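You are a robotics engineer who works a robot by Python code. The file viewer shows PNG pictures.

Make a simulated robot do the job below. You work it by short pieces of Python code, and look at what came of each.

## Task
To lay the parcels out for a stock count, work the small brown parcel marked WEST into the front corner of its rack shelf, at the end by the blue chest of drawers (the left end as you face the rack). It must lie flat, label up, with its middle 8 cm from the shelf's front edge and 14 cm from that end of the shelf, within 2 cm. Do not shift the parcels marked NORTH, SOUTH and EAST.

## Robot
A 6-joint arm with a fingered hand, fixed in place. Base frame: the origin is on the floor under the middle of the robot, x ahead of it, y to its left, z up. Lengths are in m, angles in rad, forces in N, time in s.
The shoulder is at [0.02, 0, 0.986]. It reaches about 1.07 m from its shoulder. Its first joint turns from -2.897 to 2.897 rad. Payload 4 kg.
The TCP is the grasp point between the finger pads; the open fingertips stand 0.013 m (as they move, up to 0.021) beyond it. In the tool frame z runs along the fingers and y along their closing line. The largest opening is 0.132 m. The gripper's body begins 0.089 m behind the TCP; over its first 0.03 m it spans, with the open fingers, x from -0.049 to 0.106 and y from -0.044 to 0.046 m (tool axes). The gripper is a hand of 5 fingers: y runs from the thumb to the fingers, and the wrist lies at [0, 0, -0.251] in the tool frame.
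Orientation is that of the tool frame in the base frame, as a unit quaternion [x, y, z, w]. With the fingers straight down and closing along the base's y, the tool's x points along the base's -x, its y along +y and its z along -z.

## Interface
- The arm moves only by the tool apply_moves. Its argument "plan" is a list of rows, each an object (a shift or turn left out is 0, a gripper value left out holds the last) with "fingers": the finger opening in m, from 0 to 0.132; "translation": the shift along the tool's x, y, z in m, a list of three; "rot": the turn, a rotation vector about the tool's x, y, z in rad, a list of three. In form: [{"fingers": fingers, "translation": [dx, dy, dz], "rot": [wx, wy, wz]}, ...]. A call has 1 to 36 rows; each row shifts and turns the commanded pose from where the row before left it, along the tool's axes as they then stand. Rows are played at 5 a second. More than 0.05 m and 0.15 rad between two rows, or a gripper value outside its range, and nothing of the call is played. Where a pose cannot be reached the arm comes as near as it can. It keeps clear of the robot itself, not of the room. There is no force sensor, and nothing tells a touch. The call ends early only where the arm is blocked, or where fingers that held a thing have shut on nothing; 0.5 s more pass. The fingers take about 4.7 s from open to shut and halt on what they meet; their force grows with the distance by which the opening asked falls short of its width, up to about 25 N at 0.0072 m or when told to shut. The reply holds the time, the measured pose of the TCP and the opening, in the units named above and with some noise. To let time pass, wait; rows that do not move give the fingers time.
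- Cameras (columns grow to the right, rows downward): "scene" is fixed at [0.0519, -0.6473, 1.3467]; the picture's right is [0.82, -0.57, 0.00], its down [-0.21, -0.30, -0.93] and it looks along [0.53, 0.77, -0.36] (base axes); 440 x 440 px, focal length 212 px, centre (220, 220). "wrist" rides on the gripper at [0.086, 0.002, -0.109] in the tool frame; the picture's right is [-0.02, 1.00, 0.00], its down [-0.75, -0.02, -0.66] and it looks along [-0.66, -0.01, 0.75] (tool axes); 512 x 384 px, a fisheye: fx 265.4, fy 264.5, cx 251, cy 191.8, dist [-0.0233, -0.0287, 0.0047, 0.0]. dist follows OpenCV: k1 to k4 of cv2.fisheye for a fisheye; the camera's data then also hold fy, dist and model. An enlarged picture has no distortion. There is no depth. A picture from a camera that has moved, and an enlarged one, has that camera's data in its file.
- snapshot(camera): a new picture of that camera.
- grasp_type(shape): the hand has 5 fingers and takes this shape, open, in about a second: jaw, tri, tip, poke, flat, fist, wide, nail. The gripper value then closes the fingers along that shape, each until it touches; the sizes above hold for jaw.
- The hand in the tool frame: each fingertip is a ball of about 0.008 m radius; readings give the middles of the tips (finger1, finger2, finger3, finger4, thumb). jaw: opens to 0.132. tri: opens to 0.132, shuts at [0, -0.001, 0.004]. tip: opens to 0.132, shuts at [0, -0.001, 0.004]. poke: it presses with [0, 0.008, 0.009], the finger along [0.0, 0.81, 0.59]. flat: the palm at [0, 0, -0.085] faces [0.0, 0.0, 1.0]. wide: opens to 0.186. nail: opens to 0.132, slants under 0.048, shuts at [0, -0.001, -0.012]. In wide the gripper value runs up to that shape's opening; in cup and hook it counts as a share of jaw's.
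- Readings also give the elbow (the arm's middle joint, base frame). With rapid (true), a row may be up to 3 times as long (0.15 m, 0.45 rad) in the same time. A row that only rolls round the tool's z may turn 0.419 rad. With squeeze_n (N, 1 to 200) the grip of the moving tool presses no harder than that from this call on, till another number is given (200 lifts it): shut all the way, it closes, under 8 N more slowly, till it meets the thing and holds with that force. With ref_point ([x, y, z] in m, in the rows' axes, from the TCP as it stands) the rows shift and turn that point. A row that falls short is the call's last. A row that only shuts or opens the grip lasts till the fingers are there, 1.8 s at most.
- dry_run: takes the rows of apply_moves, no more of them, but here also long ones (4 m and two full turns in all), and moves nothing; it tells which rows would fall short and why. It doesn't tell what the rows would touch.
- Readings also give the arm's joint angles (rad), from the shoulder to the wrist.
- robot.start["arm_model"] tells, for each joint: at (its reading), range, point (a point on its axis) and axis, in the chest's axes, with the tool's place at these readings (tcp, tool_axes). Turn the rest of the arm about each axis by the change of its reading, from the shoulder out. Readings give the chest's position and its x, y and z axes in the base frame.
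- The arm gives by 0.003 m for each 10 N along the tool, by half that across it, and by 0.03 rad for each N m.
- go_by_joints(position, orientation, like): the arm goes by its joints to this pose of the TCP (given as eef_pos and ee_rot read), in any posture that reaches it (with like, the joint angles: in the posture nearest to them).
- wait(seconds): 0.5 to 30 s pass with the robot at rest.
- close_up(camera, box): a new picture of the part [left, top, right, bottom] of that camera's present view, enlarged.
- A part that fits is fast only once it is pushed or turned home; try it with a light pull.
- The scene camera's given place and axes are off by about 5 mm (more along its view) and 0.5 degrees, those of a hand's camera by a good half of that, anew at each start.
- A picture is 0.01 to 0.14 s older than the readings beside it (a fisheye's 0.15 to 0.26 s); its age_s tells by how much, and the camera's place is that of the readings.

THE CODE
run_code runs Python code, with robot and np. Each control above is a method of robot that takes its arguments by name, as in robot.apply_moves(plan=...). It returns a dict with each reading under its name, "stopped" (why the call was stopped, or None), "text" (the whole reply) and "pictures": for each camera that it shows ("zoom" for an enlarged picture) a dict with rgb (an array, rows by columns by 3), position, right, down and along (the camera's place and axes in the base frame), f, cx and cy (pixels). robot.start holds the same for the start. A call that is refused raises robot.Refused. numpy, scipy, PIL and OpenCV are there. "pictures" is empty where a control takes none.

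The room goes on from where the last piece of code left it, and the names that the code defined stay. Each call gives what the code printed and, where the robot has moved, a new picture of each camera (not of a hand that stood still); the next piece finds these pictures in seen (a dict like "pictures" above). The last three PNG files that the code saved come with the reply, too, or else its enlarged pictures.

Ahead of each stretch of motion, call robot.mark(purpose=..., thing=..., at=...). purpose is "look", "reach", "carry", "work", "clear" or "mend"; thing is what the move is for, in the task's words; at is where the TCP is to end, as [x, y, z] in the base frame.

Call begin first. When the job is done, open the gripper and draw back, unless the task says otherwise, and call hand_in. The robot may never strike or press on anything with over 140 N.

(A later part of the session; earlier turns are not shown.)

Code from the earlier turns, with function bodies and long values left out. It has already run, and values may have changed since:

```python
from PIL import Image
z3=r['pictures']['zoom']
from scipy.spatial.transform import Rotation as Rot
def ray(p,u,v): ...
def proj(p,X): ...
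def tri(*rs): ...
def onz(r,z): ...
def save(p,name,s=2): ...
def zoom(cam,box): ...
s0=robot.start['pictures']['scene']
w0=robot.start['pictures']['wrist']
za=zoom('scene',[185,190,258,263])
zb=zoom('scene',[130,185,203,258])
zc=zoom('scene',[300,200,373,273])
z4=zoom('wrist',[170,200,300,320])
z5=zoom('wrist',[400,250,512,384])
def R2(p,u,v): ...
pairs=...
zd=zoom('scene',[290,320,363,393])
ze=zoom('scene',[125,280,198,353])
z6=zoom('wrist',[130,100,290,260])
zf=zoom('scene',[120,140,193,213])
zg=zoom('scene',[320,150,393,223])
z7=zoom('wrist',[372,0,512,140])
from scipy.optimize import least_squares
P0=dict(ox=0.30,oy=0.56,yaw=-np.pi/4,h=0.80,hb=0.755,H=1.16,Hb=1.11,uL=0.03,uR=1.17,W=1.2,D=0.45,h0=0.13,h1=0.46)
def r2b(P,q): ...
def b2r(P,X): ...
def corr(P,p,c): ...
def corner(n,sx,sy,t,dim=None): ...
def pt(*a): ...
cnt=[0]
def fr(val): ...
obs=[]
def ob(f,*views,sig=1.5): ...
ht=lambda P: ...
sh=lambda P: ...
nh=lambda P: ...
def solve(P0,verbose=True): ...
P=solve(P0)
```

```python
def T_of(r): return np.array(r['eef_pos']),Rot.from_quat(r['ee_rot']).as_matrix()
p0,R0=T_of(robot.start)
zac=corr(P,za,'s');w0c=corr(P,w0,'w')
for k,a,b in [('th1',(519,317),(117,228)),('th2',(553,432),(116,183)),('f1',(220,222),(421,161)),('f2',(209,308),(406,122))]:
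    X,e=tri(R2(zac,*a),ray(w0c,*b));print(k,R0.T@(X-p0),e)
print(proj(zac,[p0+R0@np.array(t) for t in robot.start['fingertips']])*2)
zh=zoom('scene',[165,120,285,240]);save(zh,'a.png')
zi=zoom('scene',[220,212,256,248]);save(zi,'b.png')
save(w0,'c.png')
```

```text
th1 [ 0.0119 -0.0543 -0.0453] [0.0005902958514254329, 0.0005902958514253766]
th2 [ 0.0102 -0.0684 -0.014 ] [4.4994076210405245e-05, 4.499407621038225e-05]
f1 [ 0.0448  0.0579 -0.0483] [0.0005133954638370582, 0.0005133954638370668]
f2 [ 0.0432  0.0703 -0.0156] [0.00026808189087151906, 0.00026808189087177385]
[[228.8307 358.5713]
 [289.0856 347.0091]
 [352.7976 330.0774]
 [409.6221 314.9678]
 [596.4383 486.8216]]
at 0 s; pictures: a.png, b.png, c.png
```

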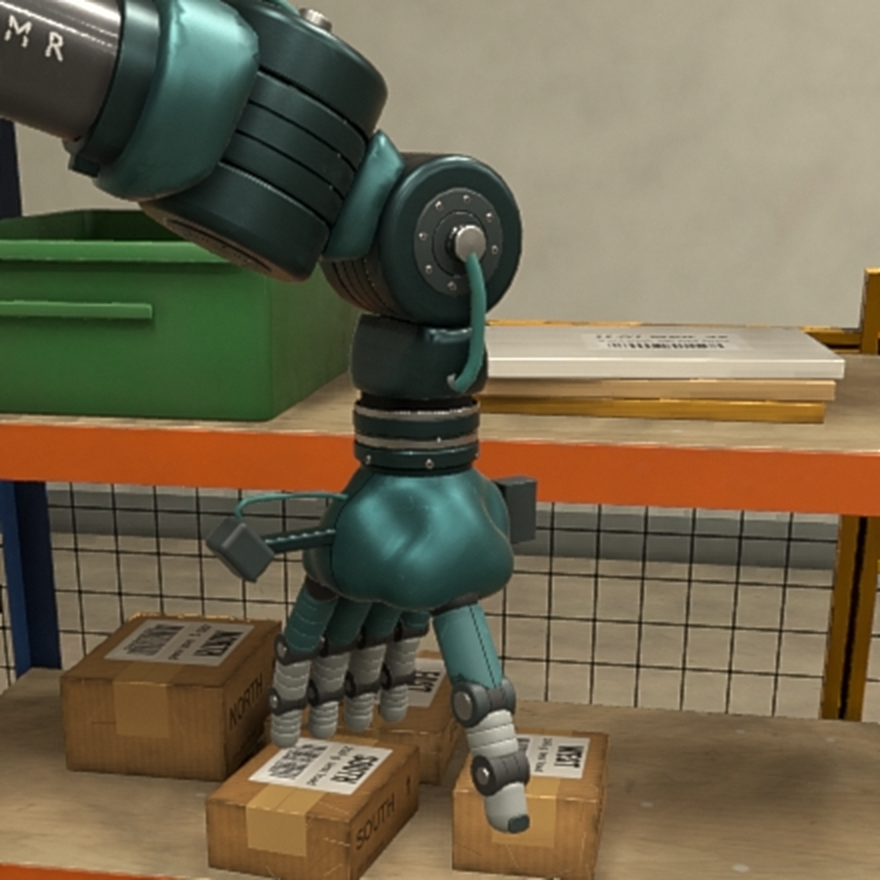

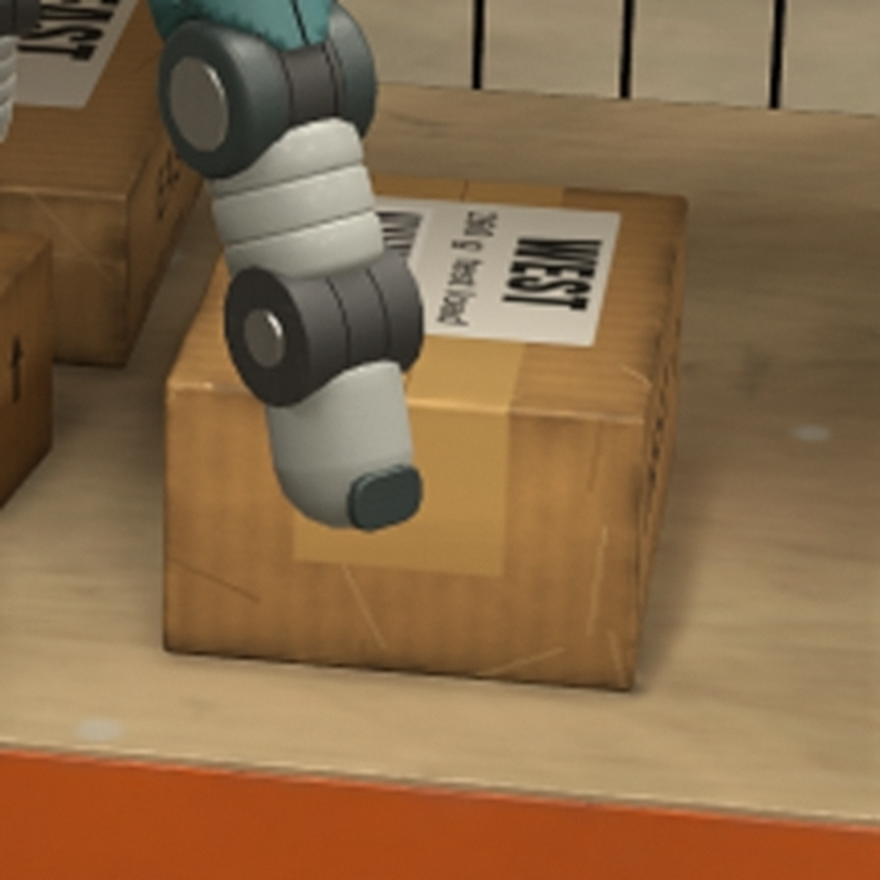

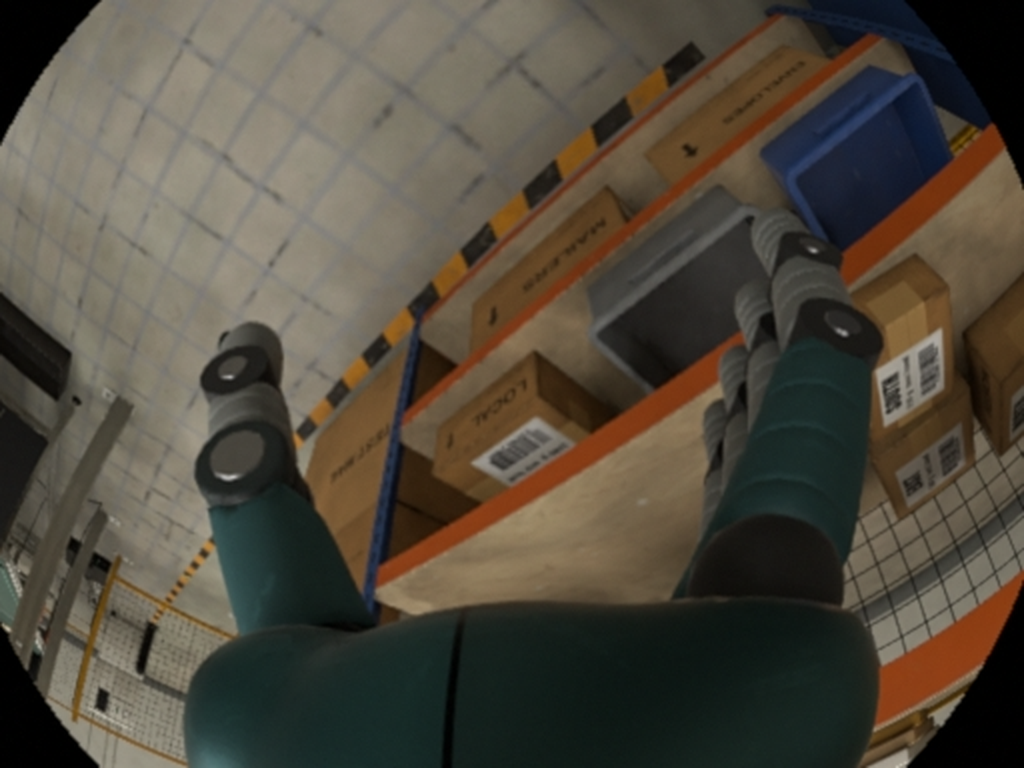

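```python
am=robot.start['arm_model'];CH=np.array([0,0,0.986])
q0=np.array(am['at']);PT=np.array(am['point'])+CH;AX=np.array(am['axis'])
def fk(q):
    R=np.eye(3);t=np.zeros(3);pts=[];axs=[]
    for i in range(7):
        pts.append(R@PT[i]+t);axs.append(R@AX[i])
        if np.linalg.norm(AX[i])>0:
            Ri=Rot.from_rotvec(AX[i]/np.linalg.norm(AX[i])*(q[i]-q0[i])).as_matrix()
            t=t+R@(PT[i]-Ri@PT[i]);R=R@Ri
    return R@(np.array(am['tcp'])+CH)+t,R@np.array(am['tool_axes']).T,pts,axs
def ik(p,R,qs):
    idx=[0,1,3,4,5,6]
    def f(x):
        q=np.zeros(7);q[idx]=x;a,b,_,_=fk(q)
        return np.r_[a-p,0.3*Rot.from_matrix(b.T@R).as_rotvec()]
    s=least_squares(f,np.array(qs)[idx]);q=np.zeros(7);q[idx]=s.x;return q
def Rrack(): return Rot.from_euler('z',P['yaw']).as_matrix()
def Rtool(th,yaw=0.):
    th=np.radians(th);z=np.array([0,np.cos(th),-np.sin(th)]);y=np.array([1.,0,0]);x=np.cross(y,z)
    return Rrack()@Rot.from_euler('z',yaw).as_matrix()@np.stack([x,y,z],1)
# sizes of the wrist and camera from the scene zoom
zhc=corr(P,zh,'s')
def ony(r,y):
    o,d=r;return o+d*(y-o[1])/d[1]
for k,a in dict(cam_l=(205,541),cam_t=(235,514),cam_b=(253,583),cable=(243,497),j6top=(440,152),j5top=(325,10),j5fr=(386,90),j5bot=(305,281),box=(537,480),box2=(537,540)).items():
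    print(k,R0.T@(ony(R2(zhc,*a),-0.043)-p0))
zfc=corr(P,zf,'s')
X=onz(R2(zfc,400,432),P['H']+0.003);print('green bin foot',b2r(P,X))
def boxes():
    B={'beam':((0.6,0.22,(P['Hb']+P['H'])/2+0.002),(0.6,0.22,0.023),0),'shelf':((0.6,0.22,P['h']-0.021),(0.6,0.22,0.021),0),
       'post':((0.012,0.018,0.8),(0.021,0.022,0.8),0),'bin':((0.28,0.2,1.22),(0.19,0.21,0.075),0)}
    for n in 'SNE': B[n]=((P[n+'u'],P[n+'v'],P['h']+P[n+'h']/2),(P[n+'w']/2+.001,P[n+'l']/2+.001,P[n+'h']/2+.001),P[n+'a'])
    return B
def dbox(X,b):
    c,hs,a=b;d=Rot.from_euler('z',-a).apply(np.atleast_2d(X)-np.array(c));e=np.abs(d)-hs
    return np.linalg.norm(np.maximum(e,0),axis=1)+np.minimum(e.max(1),0)
def spheres(q,op):
    p,R,pts,axs=fk(q);S=[]
    def t(n,v,r): S.append((n,p+R@np.array(v),r))
    t('cam',(0.092,0,-0.114),0.022);t('cable',(0.09,0,-0.135),0.006)
    for x in(-0.025,0.025):
        for y in(-0.02,0.02): t('palm',(x,y,-0.113),0.03)
    t('box',(-0.055,0,-0.12),0.02)
    for z in(-0.16,-0.2): t('neck',(0,0,z),0.035)
    for s in np.linspace(0,1,5):
        t('thumb',(0,-0.034-s*(op/2+0.01-0.034),-0.09+s*0.095),0.012)
        for x in(-0.035,0.035): t('fing',(x,0.033+s*(op/2+0.008-0.033),-0.09+s*0.098),0.011)
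    for s in(-0.025,0.025): S.append(('j6',pts[5]+s*axs[5],0.045))
    for s in(-0.035,0,0.035): S.append(('j5',pts[4]+s*axs[4],0.052))
    for s in np.linspace(0,1,6): S.append(('fore',pts[3]*s+pts[4]*(1-s),0.06))
    return S
def clear(q,op):
    S=spheres(q,op);X=np.array([b2r(P,s[1]) for s in S]);r=np.array([s[2] for s in S]);o={}
    for k,b in boxes().items():
        d=dbox(X,b)-r;i=d.argmin();o[k]=(round(float(d[i]),3),S[i][0])
    return o
def check(poses,qs,op):
    best={}
    for i,(p,R) in enumerate(poses):
        qs=ik(p,R,qs)
        for k,v in clear(qs,op).items():
            if k not in best or v[0]<best[k][0]: best[k]=v+(i,)
    print('end q',qs,best);return qs
def rows_of(poses,cur,fing=None):
    p,R=cur;rows=[]
    for i,(pn,Rn) in enumerate(poses):
        r={'translation':[float(x) for x in R.T@(pn-p)],'rot':[float(x) for x in Rot.from_matrix(R.T@Rn).as_rotvec()]}
        if fing is not None:
            f=fing[i] if hasattr(fing,'__len__') else fing
            if f is not None: r['fingers']=float(f)
        rows.append(r);p,R=pn,Rn
    print('rows',len(rows),'max step',max(np.linalg.norm(r['translation']) for r in rows),max(np.linalg.norm(r['rot']) for r in rows))
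    return rows
def ease(n,k=3):
    w=np.array([min(1,(i+1)/(k+1),(n-i)/(k+1)) for i in range(n)]);return np.cumsum(w)/w.sum()
cmd=(np.array([0.4665,-0.0448,1.0436]),Rot.from_quat([0,1,0,0]).as_matrix())
pre=r2b(P,[0.575,-0.005,0.905]);Rg=Rtool(45)
def bez(pts,s):
    pts=[np.array(x,float) for x in pts]
    while len(pts)>1: pts=[a*(1-s)+b*s for a,b in zip(pts,pts[1:])]
    return pts[0]
rv=Rot.from_matrix(cmd[1].T@Rg).as_rotvec()
poses=[]
for s in ease(21):
    R=Rtool(90-45*s)@Rot.from_rotvec((1-s)*Rot.from_matrix(Rtool(90).T@cmd[1]).as_rotvec()).as_matrix()
    poses.append((bez([cmd[0],r2b(P,[0.57,-0.17,0.915]),pre],s),R))
qpre=check(poses,q0,0.16)
rows=rows_of(poses,cmd)
print(robot.dry_run(plan=rows)['text'])
for pos in ([0.575,0.115,0.858],[0.572,0.10,0.88],[0.572,0.06,0.935],[0.4,0.05,0.935],[0.2,0.05,0.935],[0.14,0.075,0.858]):
    print(pos);check([(r2b(P,pos),Rg)],qpre,0.15)
```

```text
cam_l [ 0.1123  0.0027 -0.1262]
cam_t [ 0.0969  0.0027 -0.1363]
cam_b [ 0.0893  0.0027 -0.1033]
cable [ 0.0926  0.0027 -0.1433]
j6top [-0.0131  0.0027 -0.2852]
j5top [ 0.0453  0.0027 -0.3408]
j5fr [ 0.0154  0.0027 -0.3105]
j5bot [ 0.058   0.0027 -0.2338]
box [-0.074   0.0027 -0.1301]
box2 [-0.0752  0.0027 -0.099 ]
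green bin foot [0.1211 0.0251 1.1459]
end q [ 0.0273  0.6316  0.      1.8435 -0.5409  0.0555  0.9616] {'beam': (0.033, 'cam', 20), 'shelf': (0.071, 'fing', 20), 'post': (0.44, 'thumb', 18), 'bin': (0.103, 'cam', 15), 'S': (0.048, 'thumb', 19), 'N': (0.256, 'thumb', 20), 'E': (0.211, 'thumb', 20)}
rows 21 max step 0.02012601769867289 0.1379111595819675
every row is in reach
fingertips at the last pose, as now bent (base frame): [[0.765, 0.122, 0.926], [0.754, 0.111, 0.91], [0.742, 0.099, 0.893], [0.73, 0.087, 0.876], [0.641, 0.21, 0.903]]
[0.575, 0.115, 0.858]
end q [-0.1199  0.8486  0.      1.5169 -0.455   0.099   1.1114] {'beam': (0.035, 'j6', 0), 'shelf': (0.021, 'fing', 0), 'post': (0.439, 'fore', 0), 'bin': (0.093, 'j6', 0), 'S': (0.013, 'thumb', 0), 'N': (0.196, 'thumb', 0), 'E': (0.084, 'thumb', 0)}
[0.572, 0.1, 0.88]
end q [-0.1079  0.7936  0.      1.5647 -0.463   0.1092  1.1069] {'beam': (0.034, 'j6', 0), 'shelf': (0.043, 'fing', 0), 'post': (0.443, 'fore', 0), 'bin': (0.082, 'j6', 0), 'S': (0.02, 'thumb', 0), 'N': (0.198, 'thumb', 0), 'E': (0.103, 'thumb', 0)}
[0.572, 0.06, 0.935]
end q [-0.0617  0.665   0.      1.6524 -0.4949  0.1602  1.0972] {'beam': (-0.001, 'cam', 0), 'shelf': (0.098, 'fing', 0), 'post': (0.443, 'thumb', 0), 'bin': (0.085, 'j6', 0), 'S': (0.07, 'thumb', 0), 'N': (0.221, 'thumb', 0), 'E': (0.162, 'thumb', 0)}
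[0.4, 0.05, 0.935]
end q [-0.3403  0.4939  0.      1.9884 -0.3111 -0.0711  1.2218] {'beam': (-0.001, 'cam', 0), 'shelf': (0.098, 'fing', 0), 'post': (0.27, 'thumb', 0), 'bin': (0.042, 'cam', 0), 'S': (0.048, 'fing', 0), 'N': (0.128, 'thumb', 0), 'E': (0.161, 'fing', 0)}
[0.2, 0.05, 0.935]
end q [-0.8057  0.4265  0.      2.1086  0.0136 -0.1788  1.5868] {'beam': (-0.001, 'cam', 0), 'shelf': (0.098, 'fing', 0), 'post': (0.071, 'thumb', 0), 'bin': (0.042, 'cam', 0), 'S': (0.056, 'fing', 0), 'N': (0.114, 'fing', 0), 'E': (0.165, 'fing', 0)}
[0.14, 0.075, 0.858]
end q [-0.9447  0.6103  0.      2.0614  0.117  -0.3072  1.7187] {'beam': (0.059, 'j5', 0), 'shelf': (0.021, 'fing', 0), 'post': (0.029, 'thumb', 0), 'bin': (0.051, 'j5', 0), 'S': (0.098, 'fing', 0), 'N': (0.068, 'fing', 0), 'E': (0.138, 'fing', 0)}
at 0 s; pictures: scene, wrist
```

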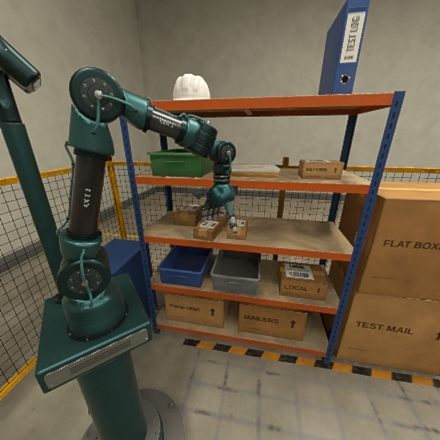

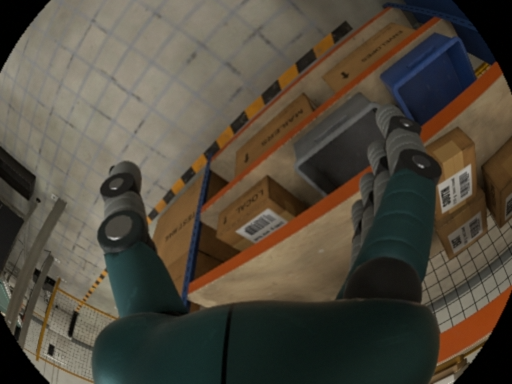

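```python
robot.mark(purpose='reach',thing='small brown parcel marked WEST',at=[float(x) for x in r2b(P,[0.574,0.11,0.857])])
r=robot.grasp_type(shape='wide');print(r['text'])
rwide=robot.snapshot(camera='wrist');wwide=rwide['pictures']['wrist']
pre=r2b(P,[0.575,0.01,0.895])
poses=[]
for s in ease(21):
    R=Rtool(90-45*s)@Rot.from_rotvec((1-s)*Rot.from_matrix(Rtool(90).T@cmd[1]).as_rotvec()).as_matrix()
    poses.append((bez([cmd[0],r2b(P,[0.57,-0.17,0.91]),pre],s),R))
qpre=check(poses,q0,0.16)
r=robot.apply_moves(plan=rows_of(poses,cmd,0.154));cmd=poses[-1];print(r['text'],r['stopped'])
r1=r
print(b2r(P,r['eef_pos']),Rot.from_matrix(T_of(r)[1].T@Rg).as_rotvec())
```

```text
time: 0.9
eef_pos: [0.4663, -0.0457, 1.0437]
ee_rot: [0.0, 1.0, 0.0, 0.0]
grip_width: 0.1832
shape: wide
fingertips: [[0.035, 0.1012, -0.012], [0.012, 0.1015, -0.0125], [-0.0123, 0.1011, -0.0117], [-0.0345, 0.1006, -0.012], [0.0001, -0.1001, -0.0151]]
joint angles: [0.099, 0.166, 0.0, 1.895, 0.0, 1.08, -1.67]
elbow: [0.1314, -0.0121, 1.4272]
chest position: [0.0001, -0.0005, 0.985]
chest axes: [[1.0, 0.0, 0.0], [0.0, 1.0, 0.0], [0.0, 0.0, 1.0]]
end q [ 0.0061  0.6635  0.      1.8108 -0.5285  0.0477  0.9764] {'beam': (0.039, 'cam', 19), 'shelf': (0.058, 'fing', 20), 'post': (0.44, 'thumb', 18), 'bin': (0.105, 'cam', 15), 'S': (0.039, 'thumb', 18), 'N': (0.245, 'thumb', 20), 'E': (0.194, 'thumb', 20)}
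rows 21 max step 0.020624421704315044 0.1379111595819675
time: 5.4
eef_pos: [0.7035, 0.1656, 0.8938]
ee_rot: [0.854, 0.352, 0.354, -0.148]
grip_width: 0.1534
shape: wide
fingertips: [[0.0351, 0.0846, -0.0013], [0.0121, 0.0843, -0.0009], [-0.0127, 0.0852, -0.0009], [-0.0347, 0.0852, -0.0004], [-0.0001, -0.087, -0.0039]]
joint angles: [0.005, 0.663, 0.0, 1.81, -0.529, 0.047, 0.983]
elbow: [0.3307, -0.0035, 1.318]
joints allow a turn about the tool's z of: [1.92, -3.84]
chest position: [0.0001, -0.0005, 0.985]
chest axes: [[1.0, 0.0, 0.0], [0.0, 1.0, 0.0], [0.0, 0.0, 1.0]] None
[0.5745 0.0107 0.8938] [-0.0003 -0.002  -0.0047]
at 6 s; pictures: scene, wrist
```

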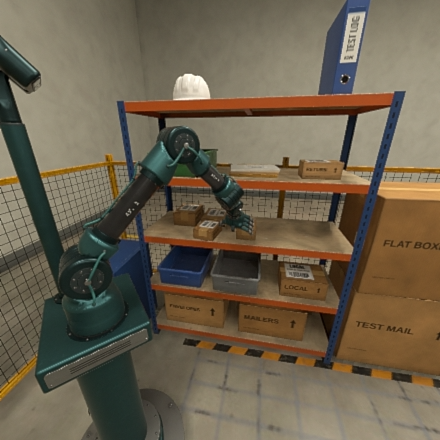

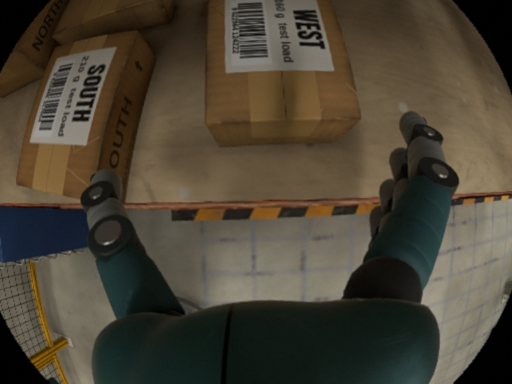

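```python
w1=seen['wrist']
y1=zoom('wrist',[180,0,420,240]);save(y1,'a.png')
y2=zoom('wrist',[0,0,220,220]);save(y2,'b.png')
y3=zoom('scene',[195,180,268,253]);save(y3,'c.png')
```

```text
at 6 s; pictures: a.png, b.png, c.png
```

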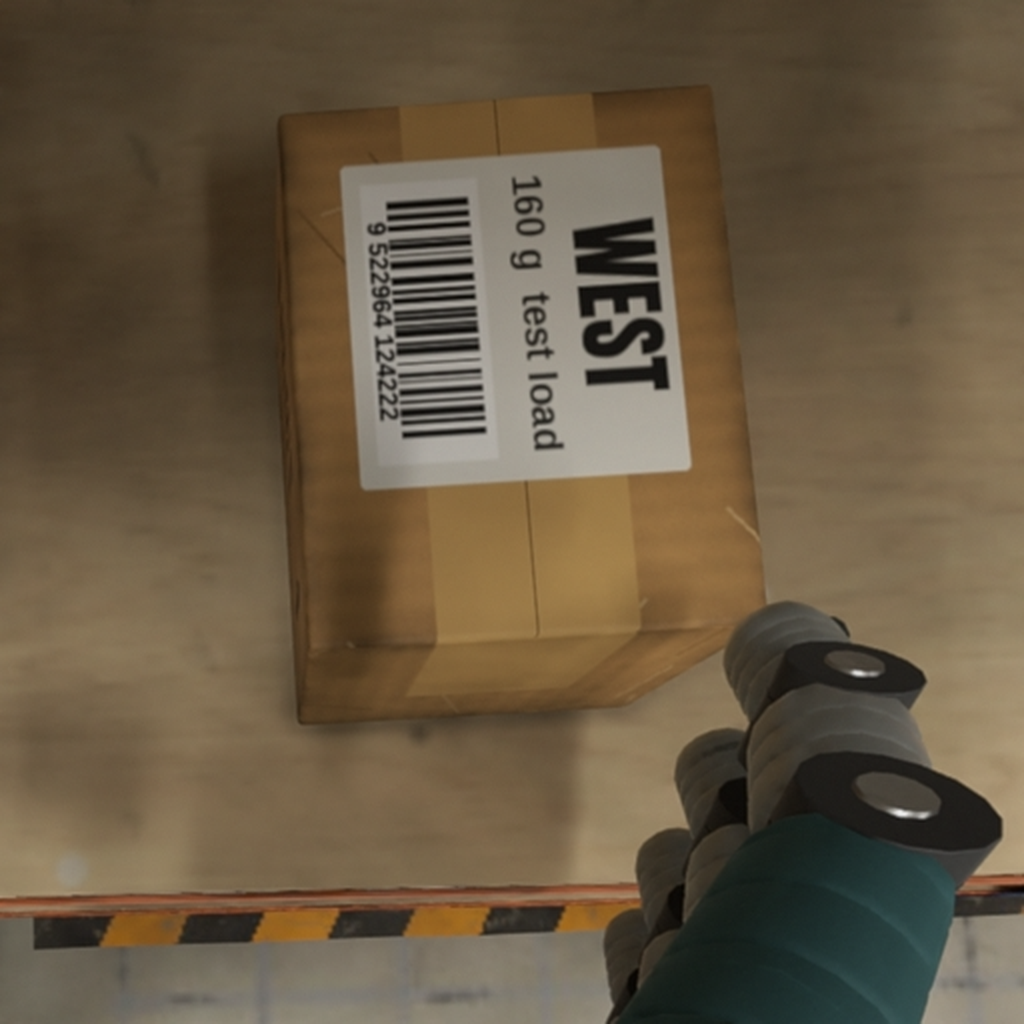

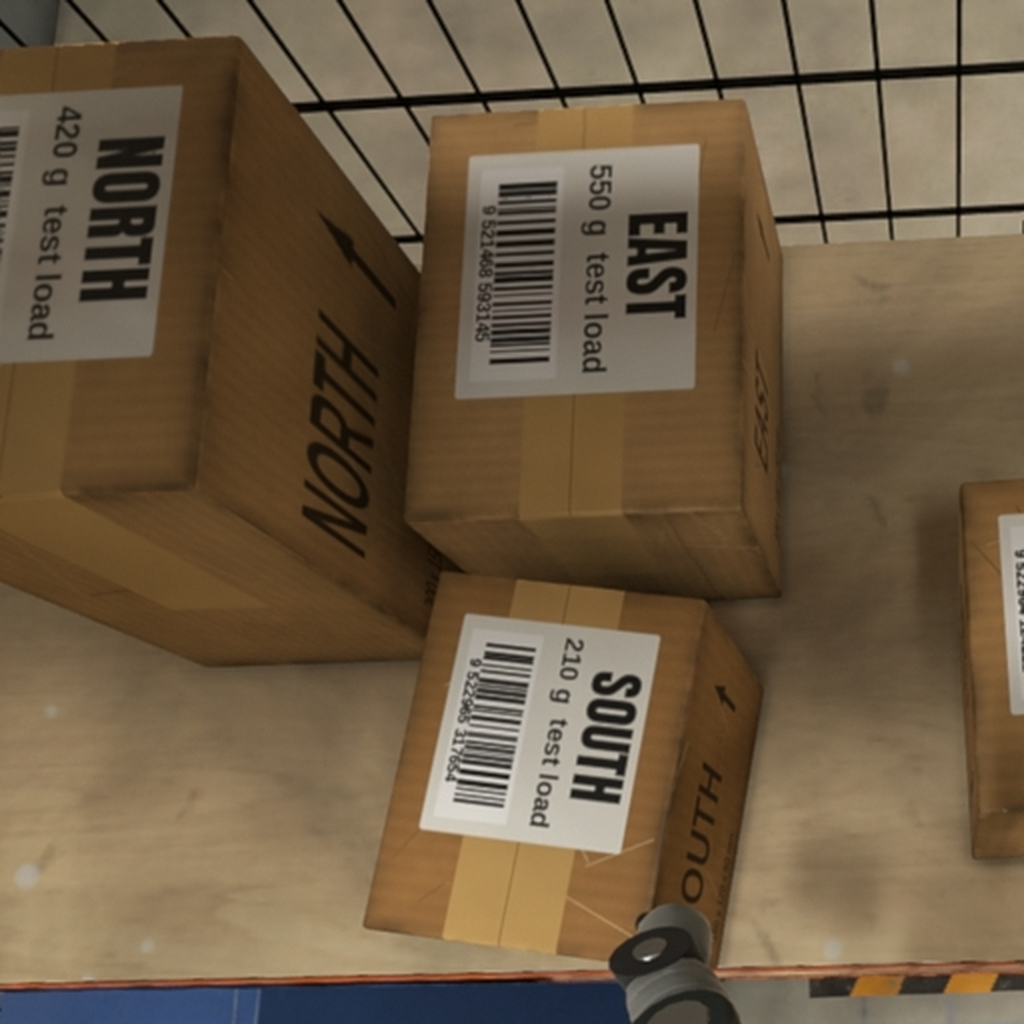

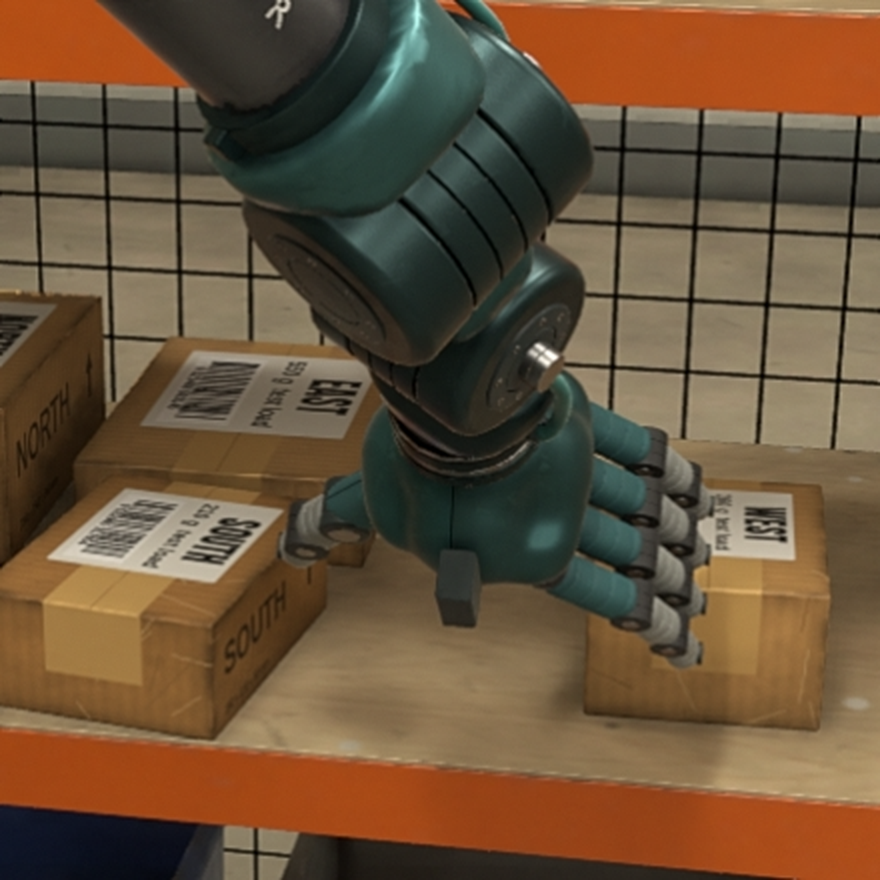

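```python
import time
a=robot.snapshot(camera='wrist');print(a['text'][:120])
time.sleep(1.0)
b=robot.snapshot(camera='wrist');print(b['text'][:120])
Image.fromarray(np.vstack([np.hstack([w1['rgb'],a['pictures']['wrist']['rgb']]),np.hstack([b['pictures']['wrist']['rgb'],np.clip(3*np.abs(a['pictures']['wrist']['rgb'].astype(int)-b['pictures']['wrist']['rgb']),0,255).astype(np.uint8)])])).save('b.png')
y4=zoom('wrist',[180,0,420,240]);save(y4,'a.png')
y5=zoom('scene',[195,180,268,253]);save(y5,'c.png')
```

```text
taken
taken
at 6 s; pictures: b.png, a.png, c.png
```

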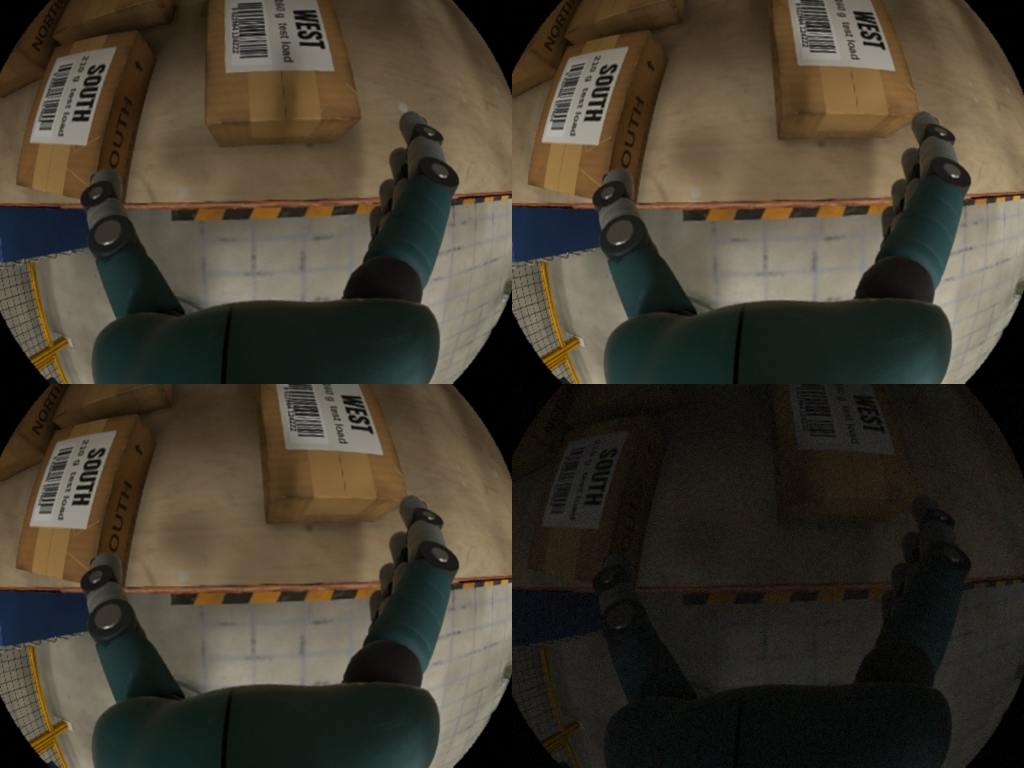

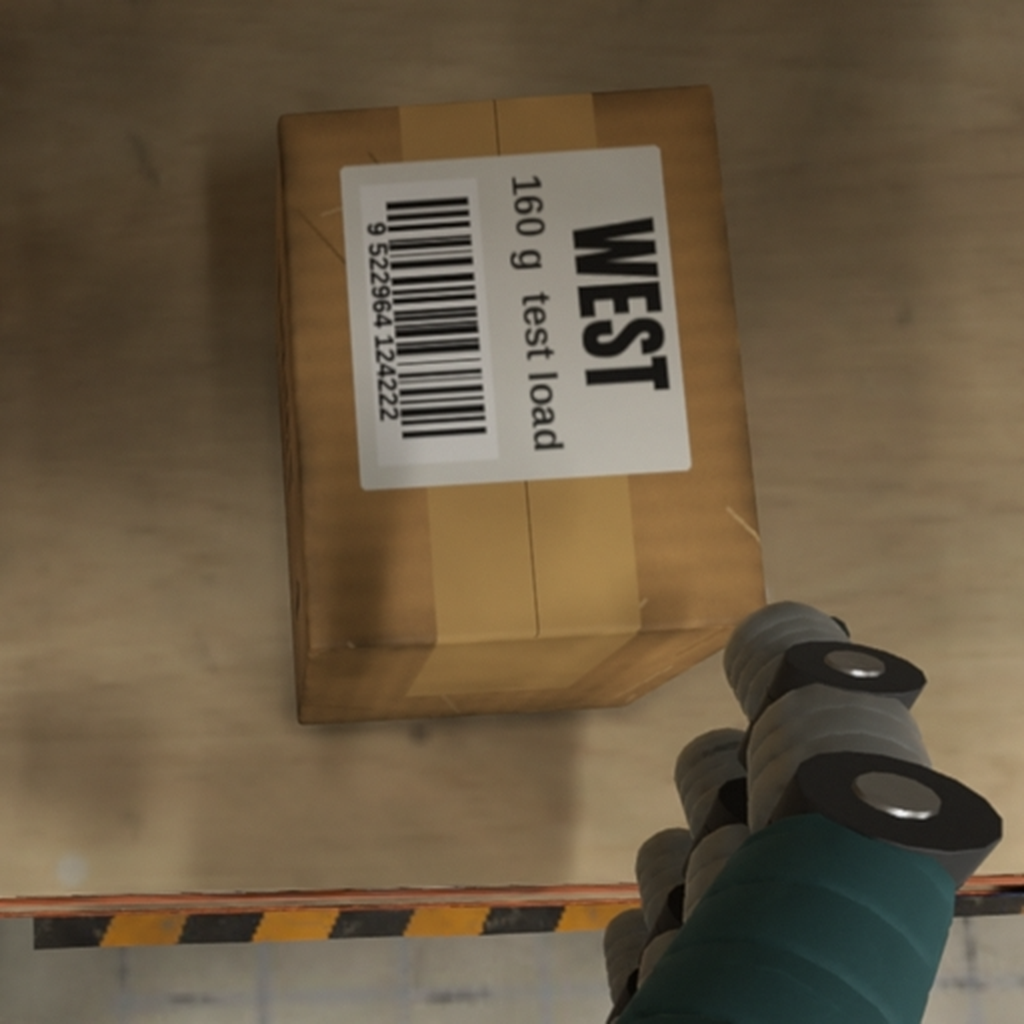

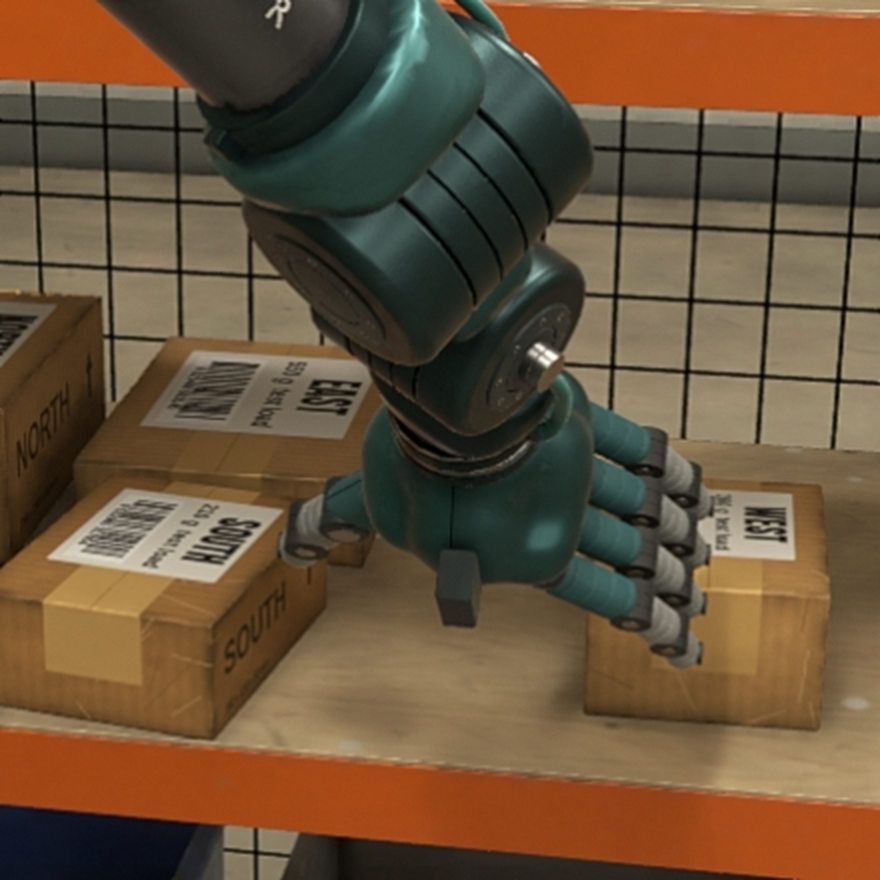

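```python
P0.update(P);P0.update(Wbu=0.65,Wbv=0.125,Wba=0.03)
C=lambda a,b,c:corner('Wb',a,b,c,'Wt')
ob(C(-1,-1,0),(y3,585,713));ob(C(1,-1,0),(y3,819,731));ob(C(1,-1,1),(y3,832,597));ob(C(1,1,1),(y3,823,485))
sg=3
ob(C(-1,-1,0),(y1,298,724),sig=sg);ob(C(1,-1,0),(y1,626,707),sig=sg);ob(C(-1,-1,1),(y1,308,652),sig=sg);ob(C(-1,1,1),(y1,279,114),sig=sg);ob(C(1,1,1),(y1,711,84),sig=sg);ob(C(1,-1,1),(y1,768,623),sig=5)
wh=lambda P:P['h']+P['Wth'];eh=lambda P:P['h']+P['Eh']
ob(pt(fr(.69),fr(.1),wh),(y3,795,560),(y1,692,470),sig=2);ob(pt(fr(.69),fr(.17),wh),(y3,793,494),(y1,659,145),sig=2)
ob(corner('S',-1,-1,1),(y2,363,927),sig=sg);ob(corner('S',-1,1,1),(y2,443,572),sig=sg);ob(corner('S',1,1,1),(y2,707,599),sig=sg);ob(corner('S',1,1,0),(y2,763,688),sig=sg)
ob(pt(fr(.33),fr(.05),sh),(y3,47,559),(y2,419,829),(z3,451,448),sig=2);ob(pt(fr(.43),fr(.05),sh),(y3,214,583),(y2,621,853),(z3,239,536),sig=2);ob(pt(fr(.43),fr(.15),sh),(y3,284,509),(y2,661,634),(z3,266,634),sig=2);ob(pt(fr(.33),fr(.15),sh),(y3,126,488),(y2,466,613),sig=2)
ob(corner('E',-1,-1,1),(y2,405,521),sig=sg);ob(corner('E',1,-1,1),(y2,743,509),sig=sg);ob(corner('E',1,-1,0),(y2,781,597),sig=sg);ob(corner('E',1,1,1),(y2,744,99),sig=sg);ob(corner('E',-1,1,1),(y2,432,116),(y3,171,337),sig=sg)
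ob(pt(fr(.33),fr(.3),eh),(y3,140,426),(y2,454,399),(z3,526,637),sig=2);ob(pt(fr(.33),fr(.4),eh),(y3,194,350),(y2,469,155),(z3,554,725),sig=2)
ob(corner('N',1,-1,1),(y2,196,488),sig=sg);ob(corner('N',1,1,1),(y2,239,36),sig=sg);ob(corner('N',-1,-1,0),(y2,207,667),sig=sg)
ob(pt(fr(.05),fr(.05),'h'),(zb,267,561),(y2,27,876),sig=3);ob(pt(fr(.5),fr(.01),'h'),(za,470,626),(y2,833,948),(y1,72,870),sig=3)
ob(pt(fr(.15),fr(.02),'h'),(zb,367,607),(y2,148,946),sig=3);ob(pt(fr(.05),fr(.15),'h'),(zb,358,488),(y2,52,711),sig=3)
ob(pt(fr(.5),'D','h'),(y2,790,247),sig=4);ob(pt(fr(.6),'D','h'),(y2,1020,233),sig=4)
P=solve(P0)
y1c=corr(P,y1,'w');y2c=corr(P,y2,'w')
for p,a in [(y1c,(0,897)),(y1c,(0,905)),(y1c,(630,882)),(y1c,(630,889)),(y2c,(0,982))]: print(b2r(P,onz(R2(p,*a),P['h'])))
# finger joint positions in the tool frame at three openings
def toolpt(pic,T,u,v,x):
    o,d=ray(corr(P,pic,'w'),u,v);o=T[1].T@(o-T[0]);d=T[1].T@d;return (o+d*(x-o[0])/d[0])[1:]
T1=T_of(r1)
for k,x,a,b in [('th1',.0119,(117,228),(108,232)),('th2',.0102,(116,183),(95,192)),('f1',.0448,(421,161),(441,171)),('f2',.0432,(406,122),(429,132))]:
    print(k,toolpt(w0,(p0,R0),*a,x),toolpt(w1,T1,*b,x))
save(wwide,'a.png');save(w1,'b.png')
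```

```text
ox 0.2739(0.0033), oy 0.5784(0.0021), yaw -0.7841(0.0023), h 0.8068(0.0029), hb 0.7650(0.0027), H 1.1619(0.0039), Hb 1.1213(0.0038), uL 0.0329(0.0013), uR 1.1820(0.0044), W 1.2156(0.0046), D 0.4565(0.0029), h0 0.0959(0.0018), h1 0.4515(0.0022), srx -0.0019(0.0010), sry -0.0074(0.0021), srz -0.0021(0.0009), spx -0.0100(0.0025), spy -0.0069(0.0029), spz -0.0247(0.0056), wrx -0.0000(0.0007), wry 0.0024(0.0013), wrz 0.0052(0.0018), wpx -0.0017(0.0011), wpy 0.0022(0.0010), wpz -0.0255(0.0043), Su 0.4092(0.0019), Sv 0.0948(0.0008), Sa -0.1498(0.0034), Sw 0.1215(0.0007), Sl 0.1644(0.0012), Sh 0.0592(0.0005), Nu 0.2220(0.0015), Nv 0.2953(0.0018), Na 0.0043(0.0031), Nw 0.1525(0.0007), Nl 0.2068(0.0023), Nh 0.0903(0.0006), Eu 0.4097(0.0019), Ev 0.3442(0.0027), Ea 0.0007(0.0030), Ew 0.1651(0.0010), El 0.2357(0.0023), Eh 0.0464(0.0008), Wtu 0.5841(0.0025), Wtv 0.1309(0.0016), Wta 0.0063(0.0066), Wtw 0.1146(0.0011), Wtl 0.1497(0.0015), Wth 0.0684(0.0007), Wbu 0.6708(0.0038), Wbv 0.1378(0.0012), Wba 0.0430(0.0070)
rms 2.0338487503155775 [(11, 489.0, 570.0, array([-1.2,  2.5])), (38, 598.0, 727.0, array([-0.1,  2.9])), (40, 503.0, 586.0, array([-2.7, -0.7])), (44, 761.0, 363.0, array([ 0.5, -2.5])), (53, 168.0, 755.0, array([ 1.1, -2.9])), (100, 472.0, 315.0, array([ 3.3, -0.2])), (110, 585.0, 713.0, array([-14.5,   2.5])), (111, 819.0, 731.0, array([-9.4,  1.1])), (112, 832.0, 597.0, array([-11.1,   2.9])), (113, 823.0, 485.0, array([-12.4,  -0.2])), (114, 298.0, 724.0, array([ 5.9, -0.9])), (115, 626.0, 707.0, array([ 4.8, -2.8])), (116, 308.0, 652.0, array([ 8.5, -0.8])), (117, 279.0, 114.0, array([4.6, 0.9])), (120, 795.0, 560.0, array([-9.4,  2.2])), (122, 793.0, 494.0, array([-9.5,  0.4])), (126, 707.0, 599.0, array([-5.1,  1.5])), (127, 763.0, 688.0, array([-4.2, -0.2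])), (132, 621.0, 853.0, array([-3.3, -0.8])), (135, 661.0, 634.0, array([-4.8,  0.4])), (140, 743.0, 509.0, array([-4.3,  1. ])), (141, 781.0, 597.0, array([-4. , -1.4])), (142, 744.0, 99.0, array([-3.2,  1.5])), (150, 554.0, 725.0, array([0.6, 2.5])), (152, 239.0, 36.0, array([-0.5,  5.5])), (156, 470.0, 626.0, array([5.3, 0.6]))]
[0.5043 0.0009 0.8068]
[ 0.5043 -0.0019  0.8068]
[0.7238 0.0008 0.8068]
[ 0.7237 -0.0016  0.8068]
[0.0421 0.0025 0.8068]
th1 [-0.0652 -0.0529] [-0.0712 -0.0533]
th2 [-0.0816 -0.0157] [-0.0965 -0.0201]
f1 [ 0.0734 -0.048 ] [ 0.0861 -0.0513]
f2 [ 0.0893 -0.0059] [ 0.1065 -0.0104]
at 6 s; pictures: a.png, b.png
```

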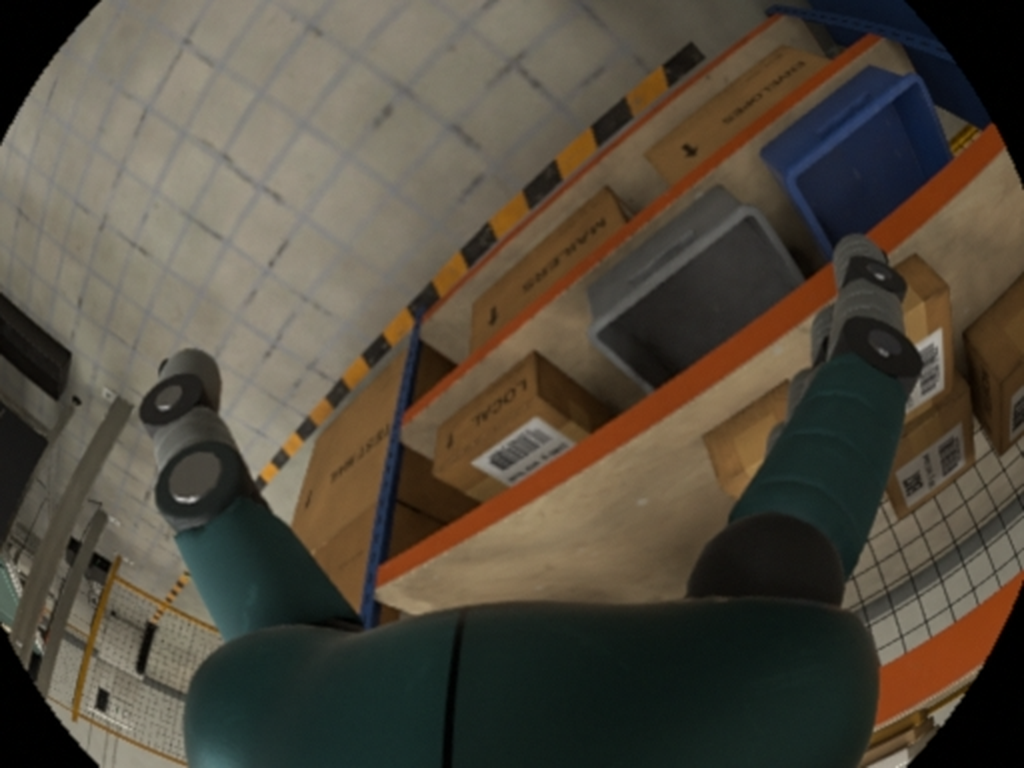

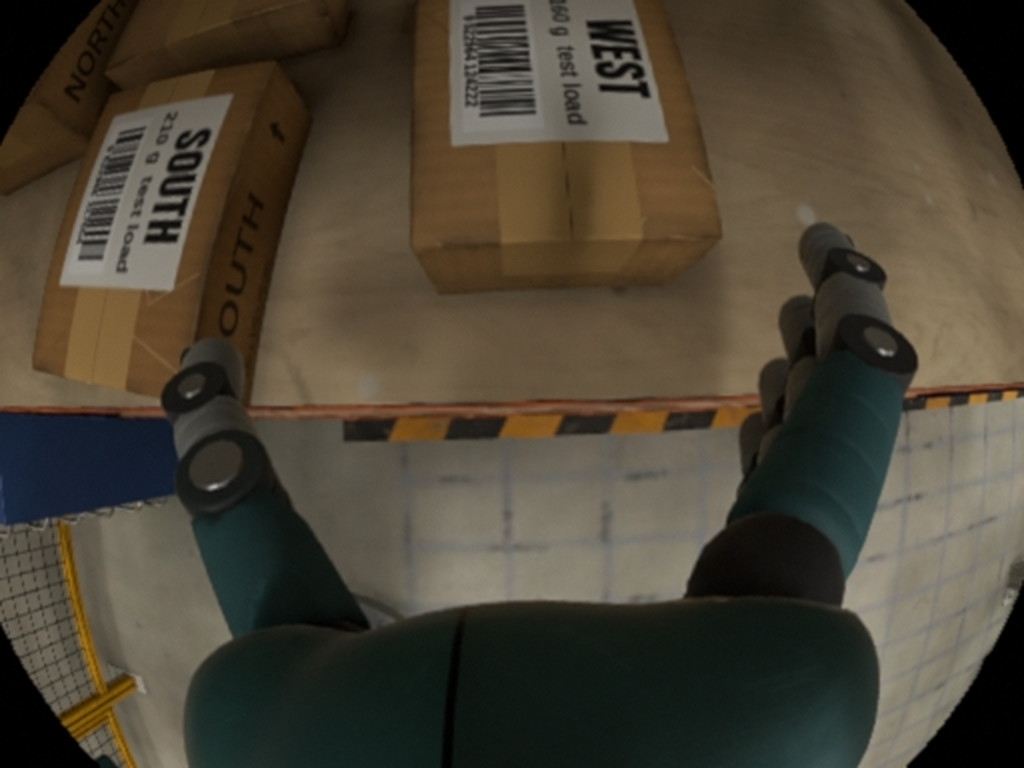

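```python
from PIL import ImageDraw
Pold=dict(P0)
for nm,p,c,a in [('BL',y3,'s',(585,713)),('BL',y1,'w',(298,724)),('BL',y2,'w',(974,858)),('BR',y3,'s',(819,731)),('BR',y1,'w',(626,707)),('spot',y3,'s',(350,745)),('spot',za,'s',(470,626)),('spot',y1,'w',(72,870)),('spot',y2,'w',(833,948)),('S RB',y2,'w',(763,688)),('S RB',za,'s',(447,487))]:
    print(nm,c,b2r(Pold,onz(R2(corr(Pold,p,c),*a),Pold['h'])))
for p in (za,y3,y5,y1,y4,w1): print({k:v for k,v in p.items() if k!='rgb'})
def overlay(P,p,name,names=(('S','S'),('N','N'),('E','E'),('Wb','Wt')),s=2):
    c='s' if np.allclose(p['position'],s0['position']) else 'w';pc=corr(P,p,c)
    im=Image.fromarray(p['rgb']);im=im.resize((im.width*s,im.height*s),Image.LANCZOS);d=ImageDraw.Draw(im)
    for n,dm in names:
        for a in(-1,1):
            for b in(-1,1):
                for t in(0,1):
                    u,v=proj(pc,corner(n,a,b,t,dm)(P))[0]*s;d.ellipse([u-3,v-3,u+3,v+3],outline='cyan' if t else 'red')
    for x in range(0,im.width,100): d.line([x,0,x,10],fill='yellow');d.text((x+2,10),str(x),fill='yellow');d.line([0,x,10,x],fill='yellow');d.text((12,x),str(x),fill='yellow')
    im.save(name)
y6=zoom('scene',[195,180,268,253]);y7=zoom('wrist',[180,0,420,240])
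overlay(Pold,y6,'a.png');overlay(Pold,y7,'b.png');overlay(Pold,y2,'c.png')
```

```text
BL s [0.6125 0.0641 0.7958]
BL w [0.5894 0.0602 0.7958]
BL w [0.5905 0.0606 0.7958]
BR s [0.7212 0.066  0.7958]
BR w [0.6997 0.0631 0.7958]
spot s [0.5089 0.0114 0.7958]
spot s [0.5089 0.0098 0.7958]
spot w [0.5123 0.0125 0.7958]
spot w [0.5125 0.0129 0.7958]
S RB w [0.473  0.1624 0.7958]
S RB s [0.4705 0.1593 0.7958]
{'position': array([ 0.0519, -0.6473,  1.3467]), 'right': array([ 0.8247, -0.5655,  0.    ]), 'down': array([-0.2059, -0.3003, -0.9314]), 'along': array([ 0.5267,  0.7681, -0.3641]), 'f': 1275.7, 'cx': 211.0, 'cy': 180.8, 'age_s': 0.091}
{'position': array([ 0.0519, -0.6473,  1.3467]), 'right': array([ 0.8247, -0.5655,  0.    ]), 'down': array([-0.2059, -0.3003, -0.9314]), 'along': array([ 0.5267,  0.7681, -0.3641]), 'f': 1275.7, 'cx': 150.7, 'cy': 241.1, 'age_s': 0.074}
{'position': array([ 0.0519, -0.6473,  1.3467]), 'right': array([ 0.8247, -0.5655,  0.    ]), 'down': array([-0.2059, -0.3003, -0.9314]), 'along': array([ 0.5267,  0.7681, -0.3641]), 'f': 1275.7, 'cx': 150.7, 'cy': 241.1, 'age_s': 0.074}
{'position': array([0.6954, 0.1524, 1.0314]), 'right': array([ 0.6948, -0.719 , -0.0172]), 'down': array([-0.7182, -0.6925, -0.0686]), 'along': array([ 0.0375,  0.0601, -0.9975]), 'f': 358.0, 'cx': 128.4, 'cy': 433.2, 'age_s': 0.227}
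{'position': array([0.6954, 0.1524, 1.0314]), 'right': array([ 0.6948, -0.719 , -0.0172]), 'down': array([-0.7182, -0.6925, -0.0686]), 'along': array([ 0.0375,  0.0601, -0.9975]), 'f': 358.0, 'cx': 128.4, 'cy': 433.2, 'age_s': 0.227}
{'position': array([0.6955, 0.1525, 1.0314]), 'right': array([ 0.6945, -0.7193, -0.018 ]), 'down': array([-0.7186, -0.6921, -0.0684]), 'along': array([ 0.0368,  0.0604, -0.9975]), 'f': 265.4, 'cx': 251.0, 'cy': 191.8, 'fy': 264.5, 'dist': array([-0.0233, -0.0287,  0.0047,  0.    ]), 'model': 'fisheye', 'age_s': 0.225}
at 6 s; pictures: a.png, b.png, c.png
```

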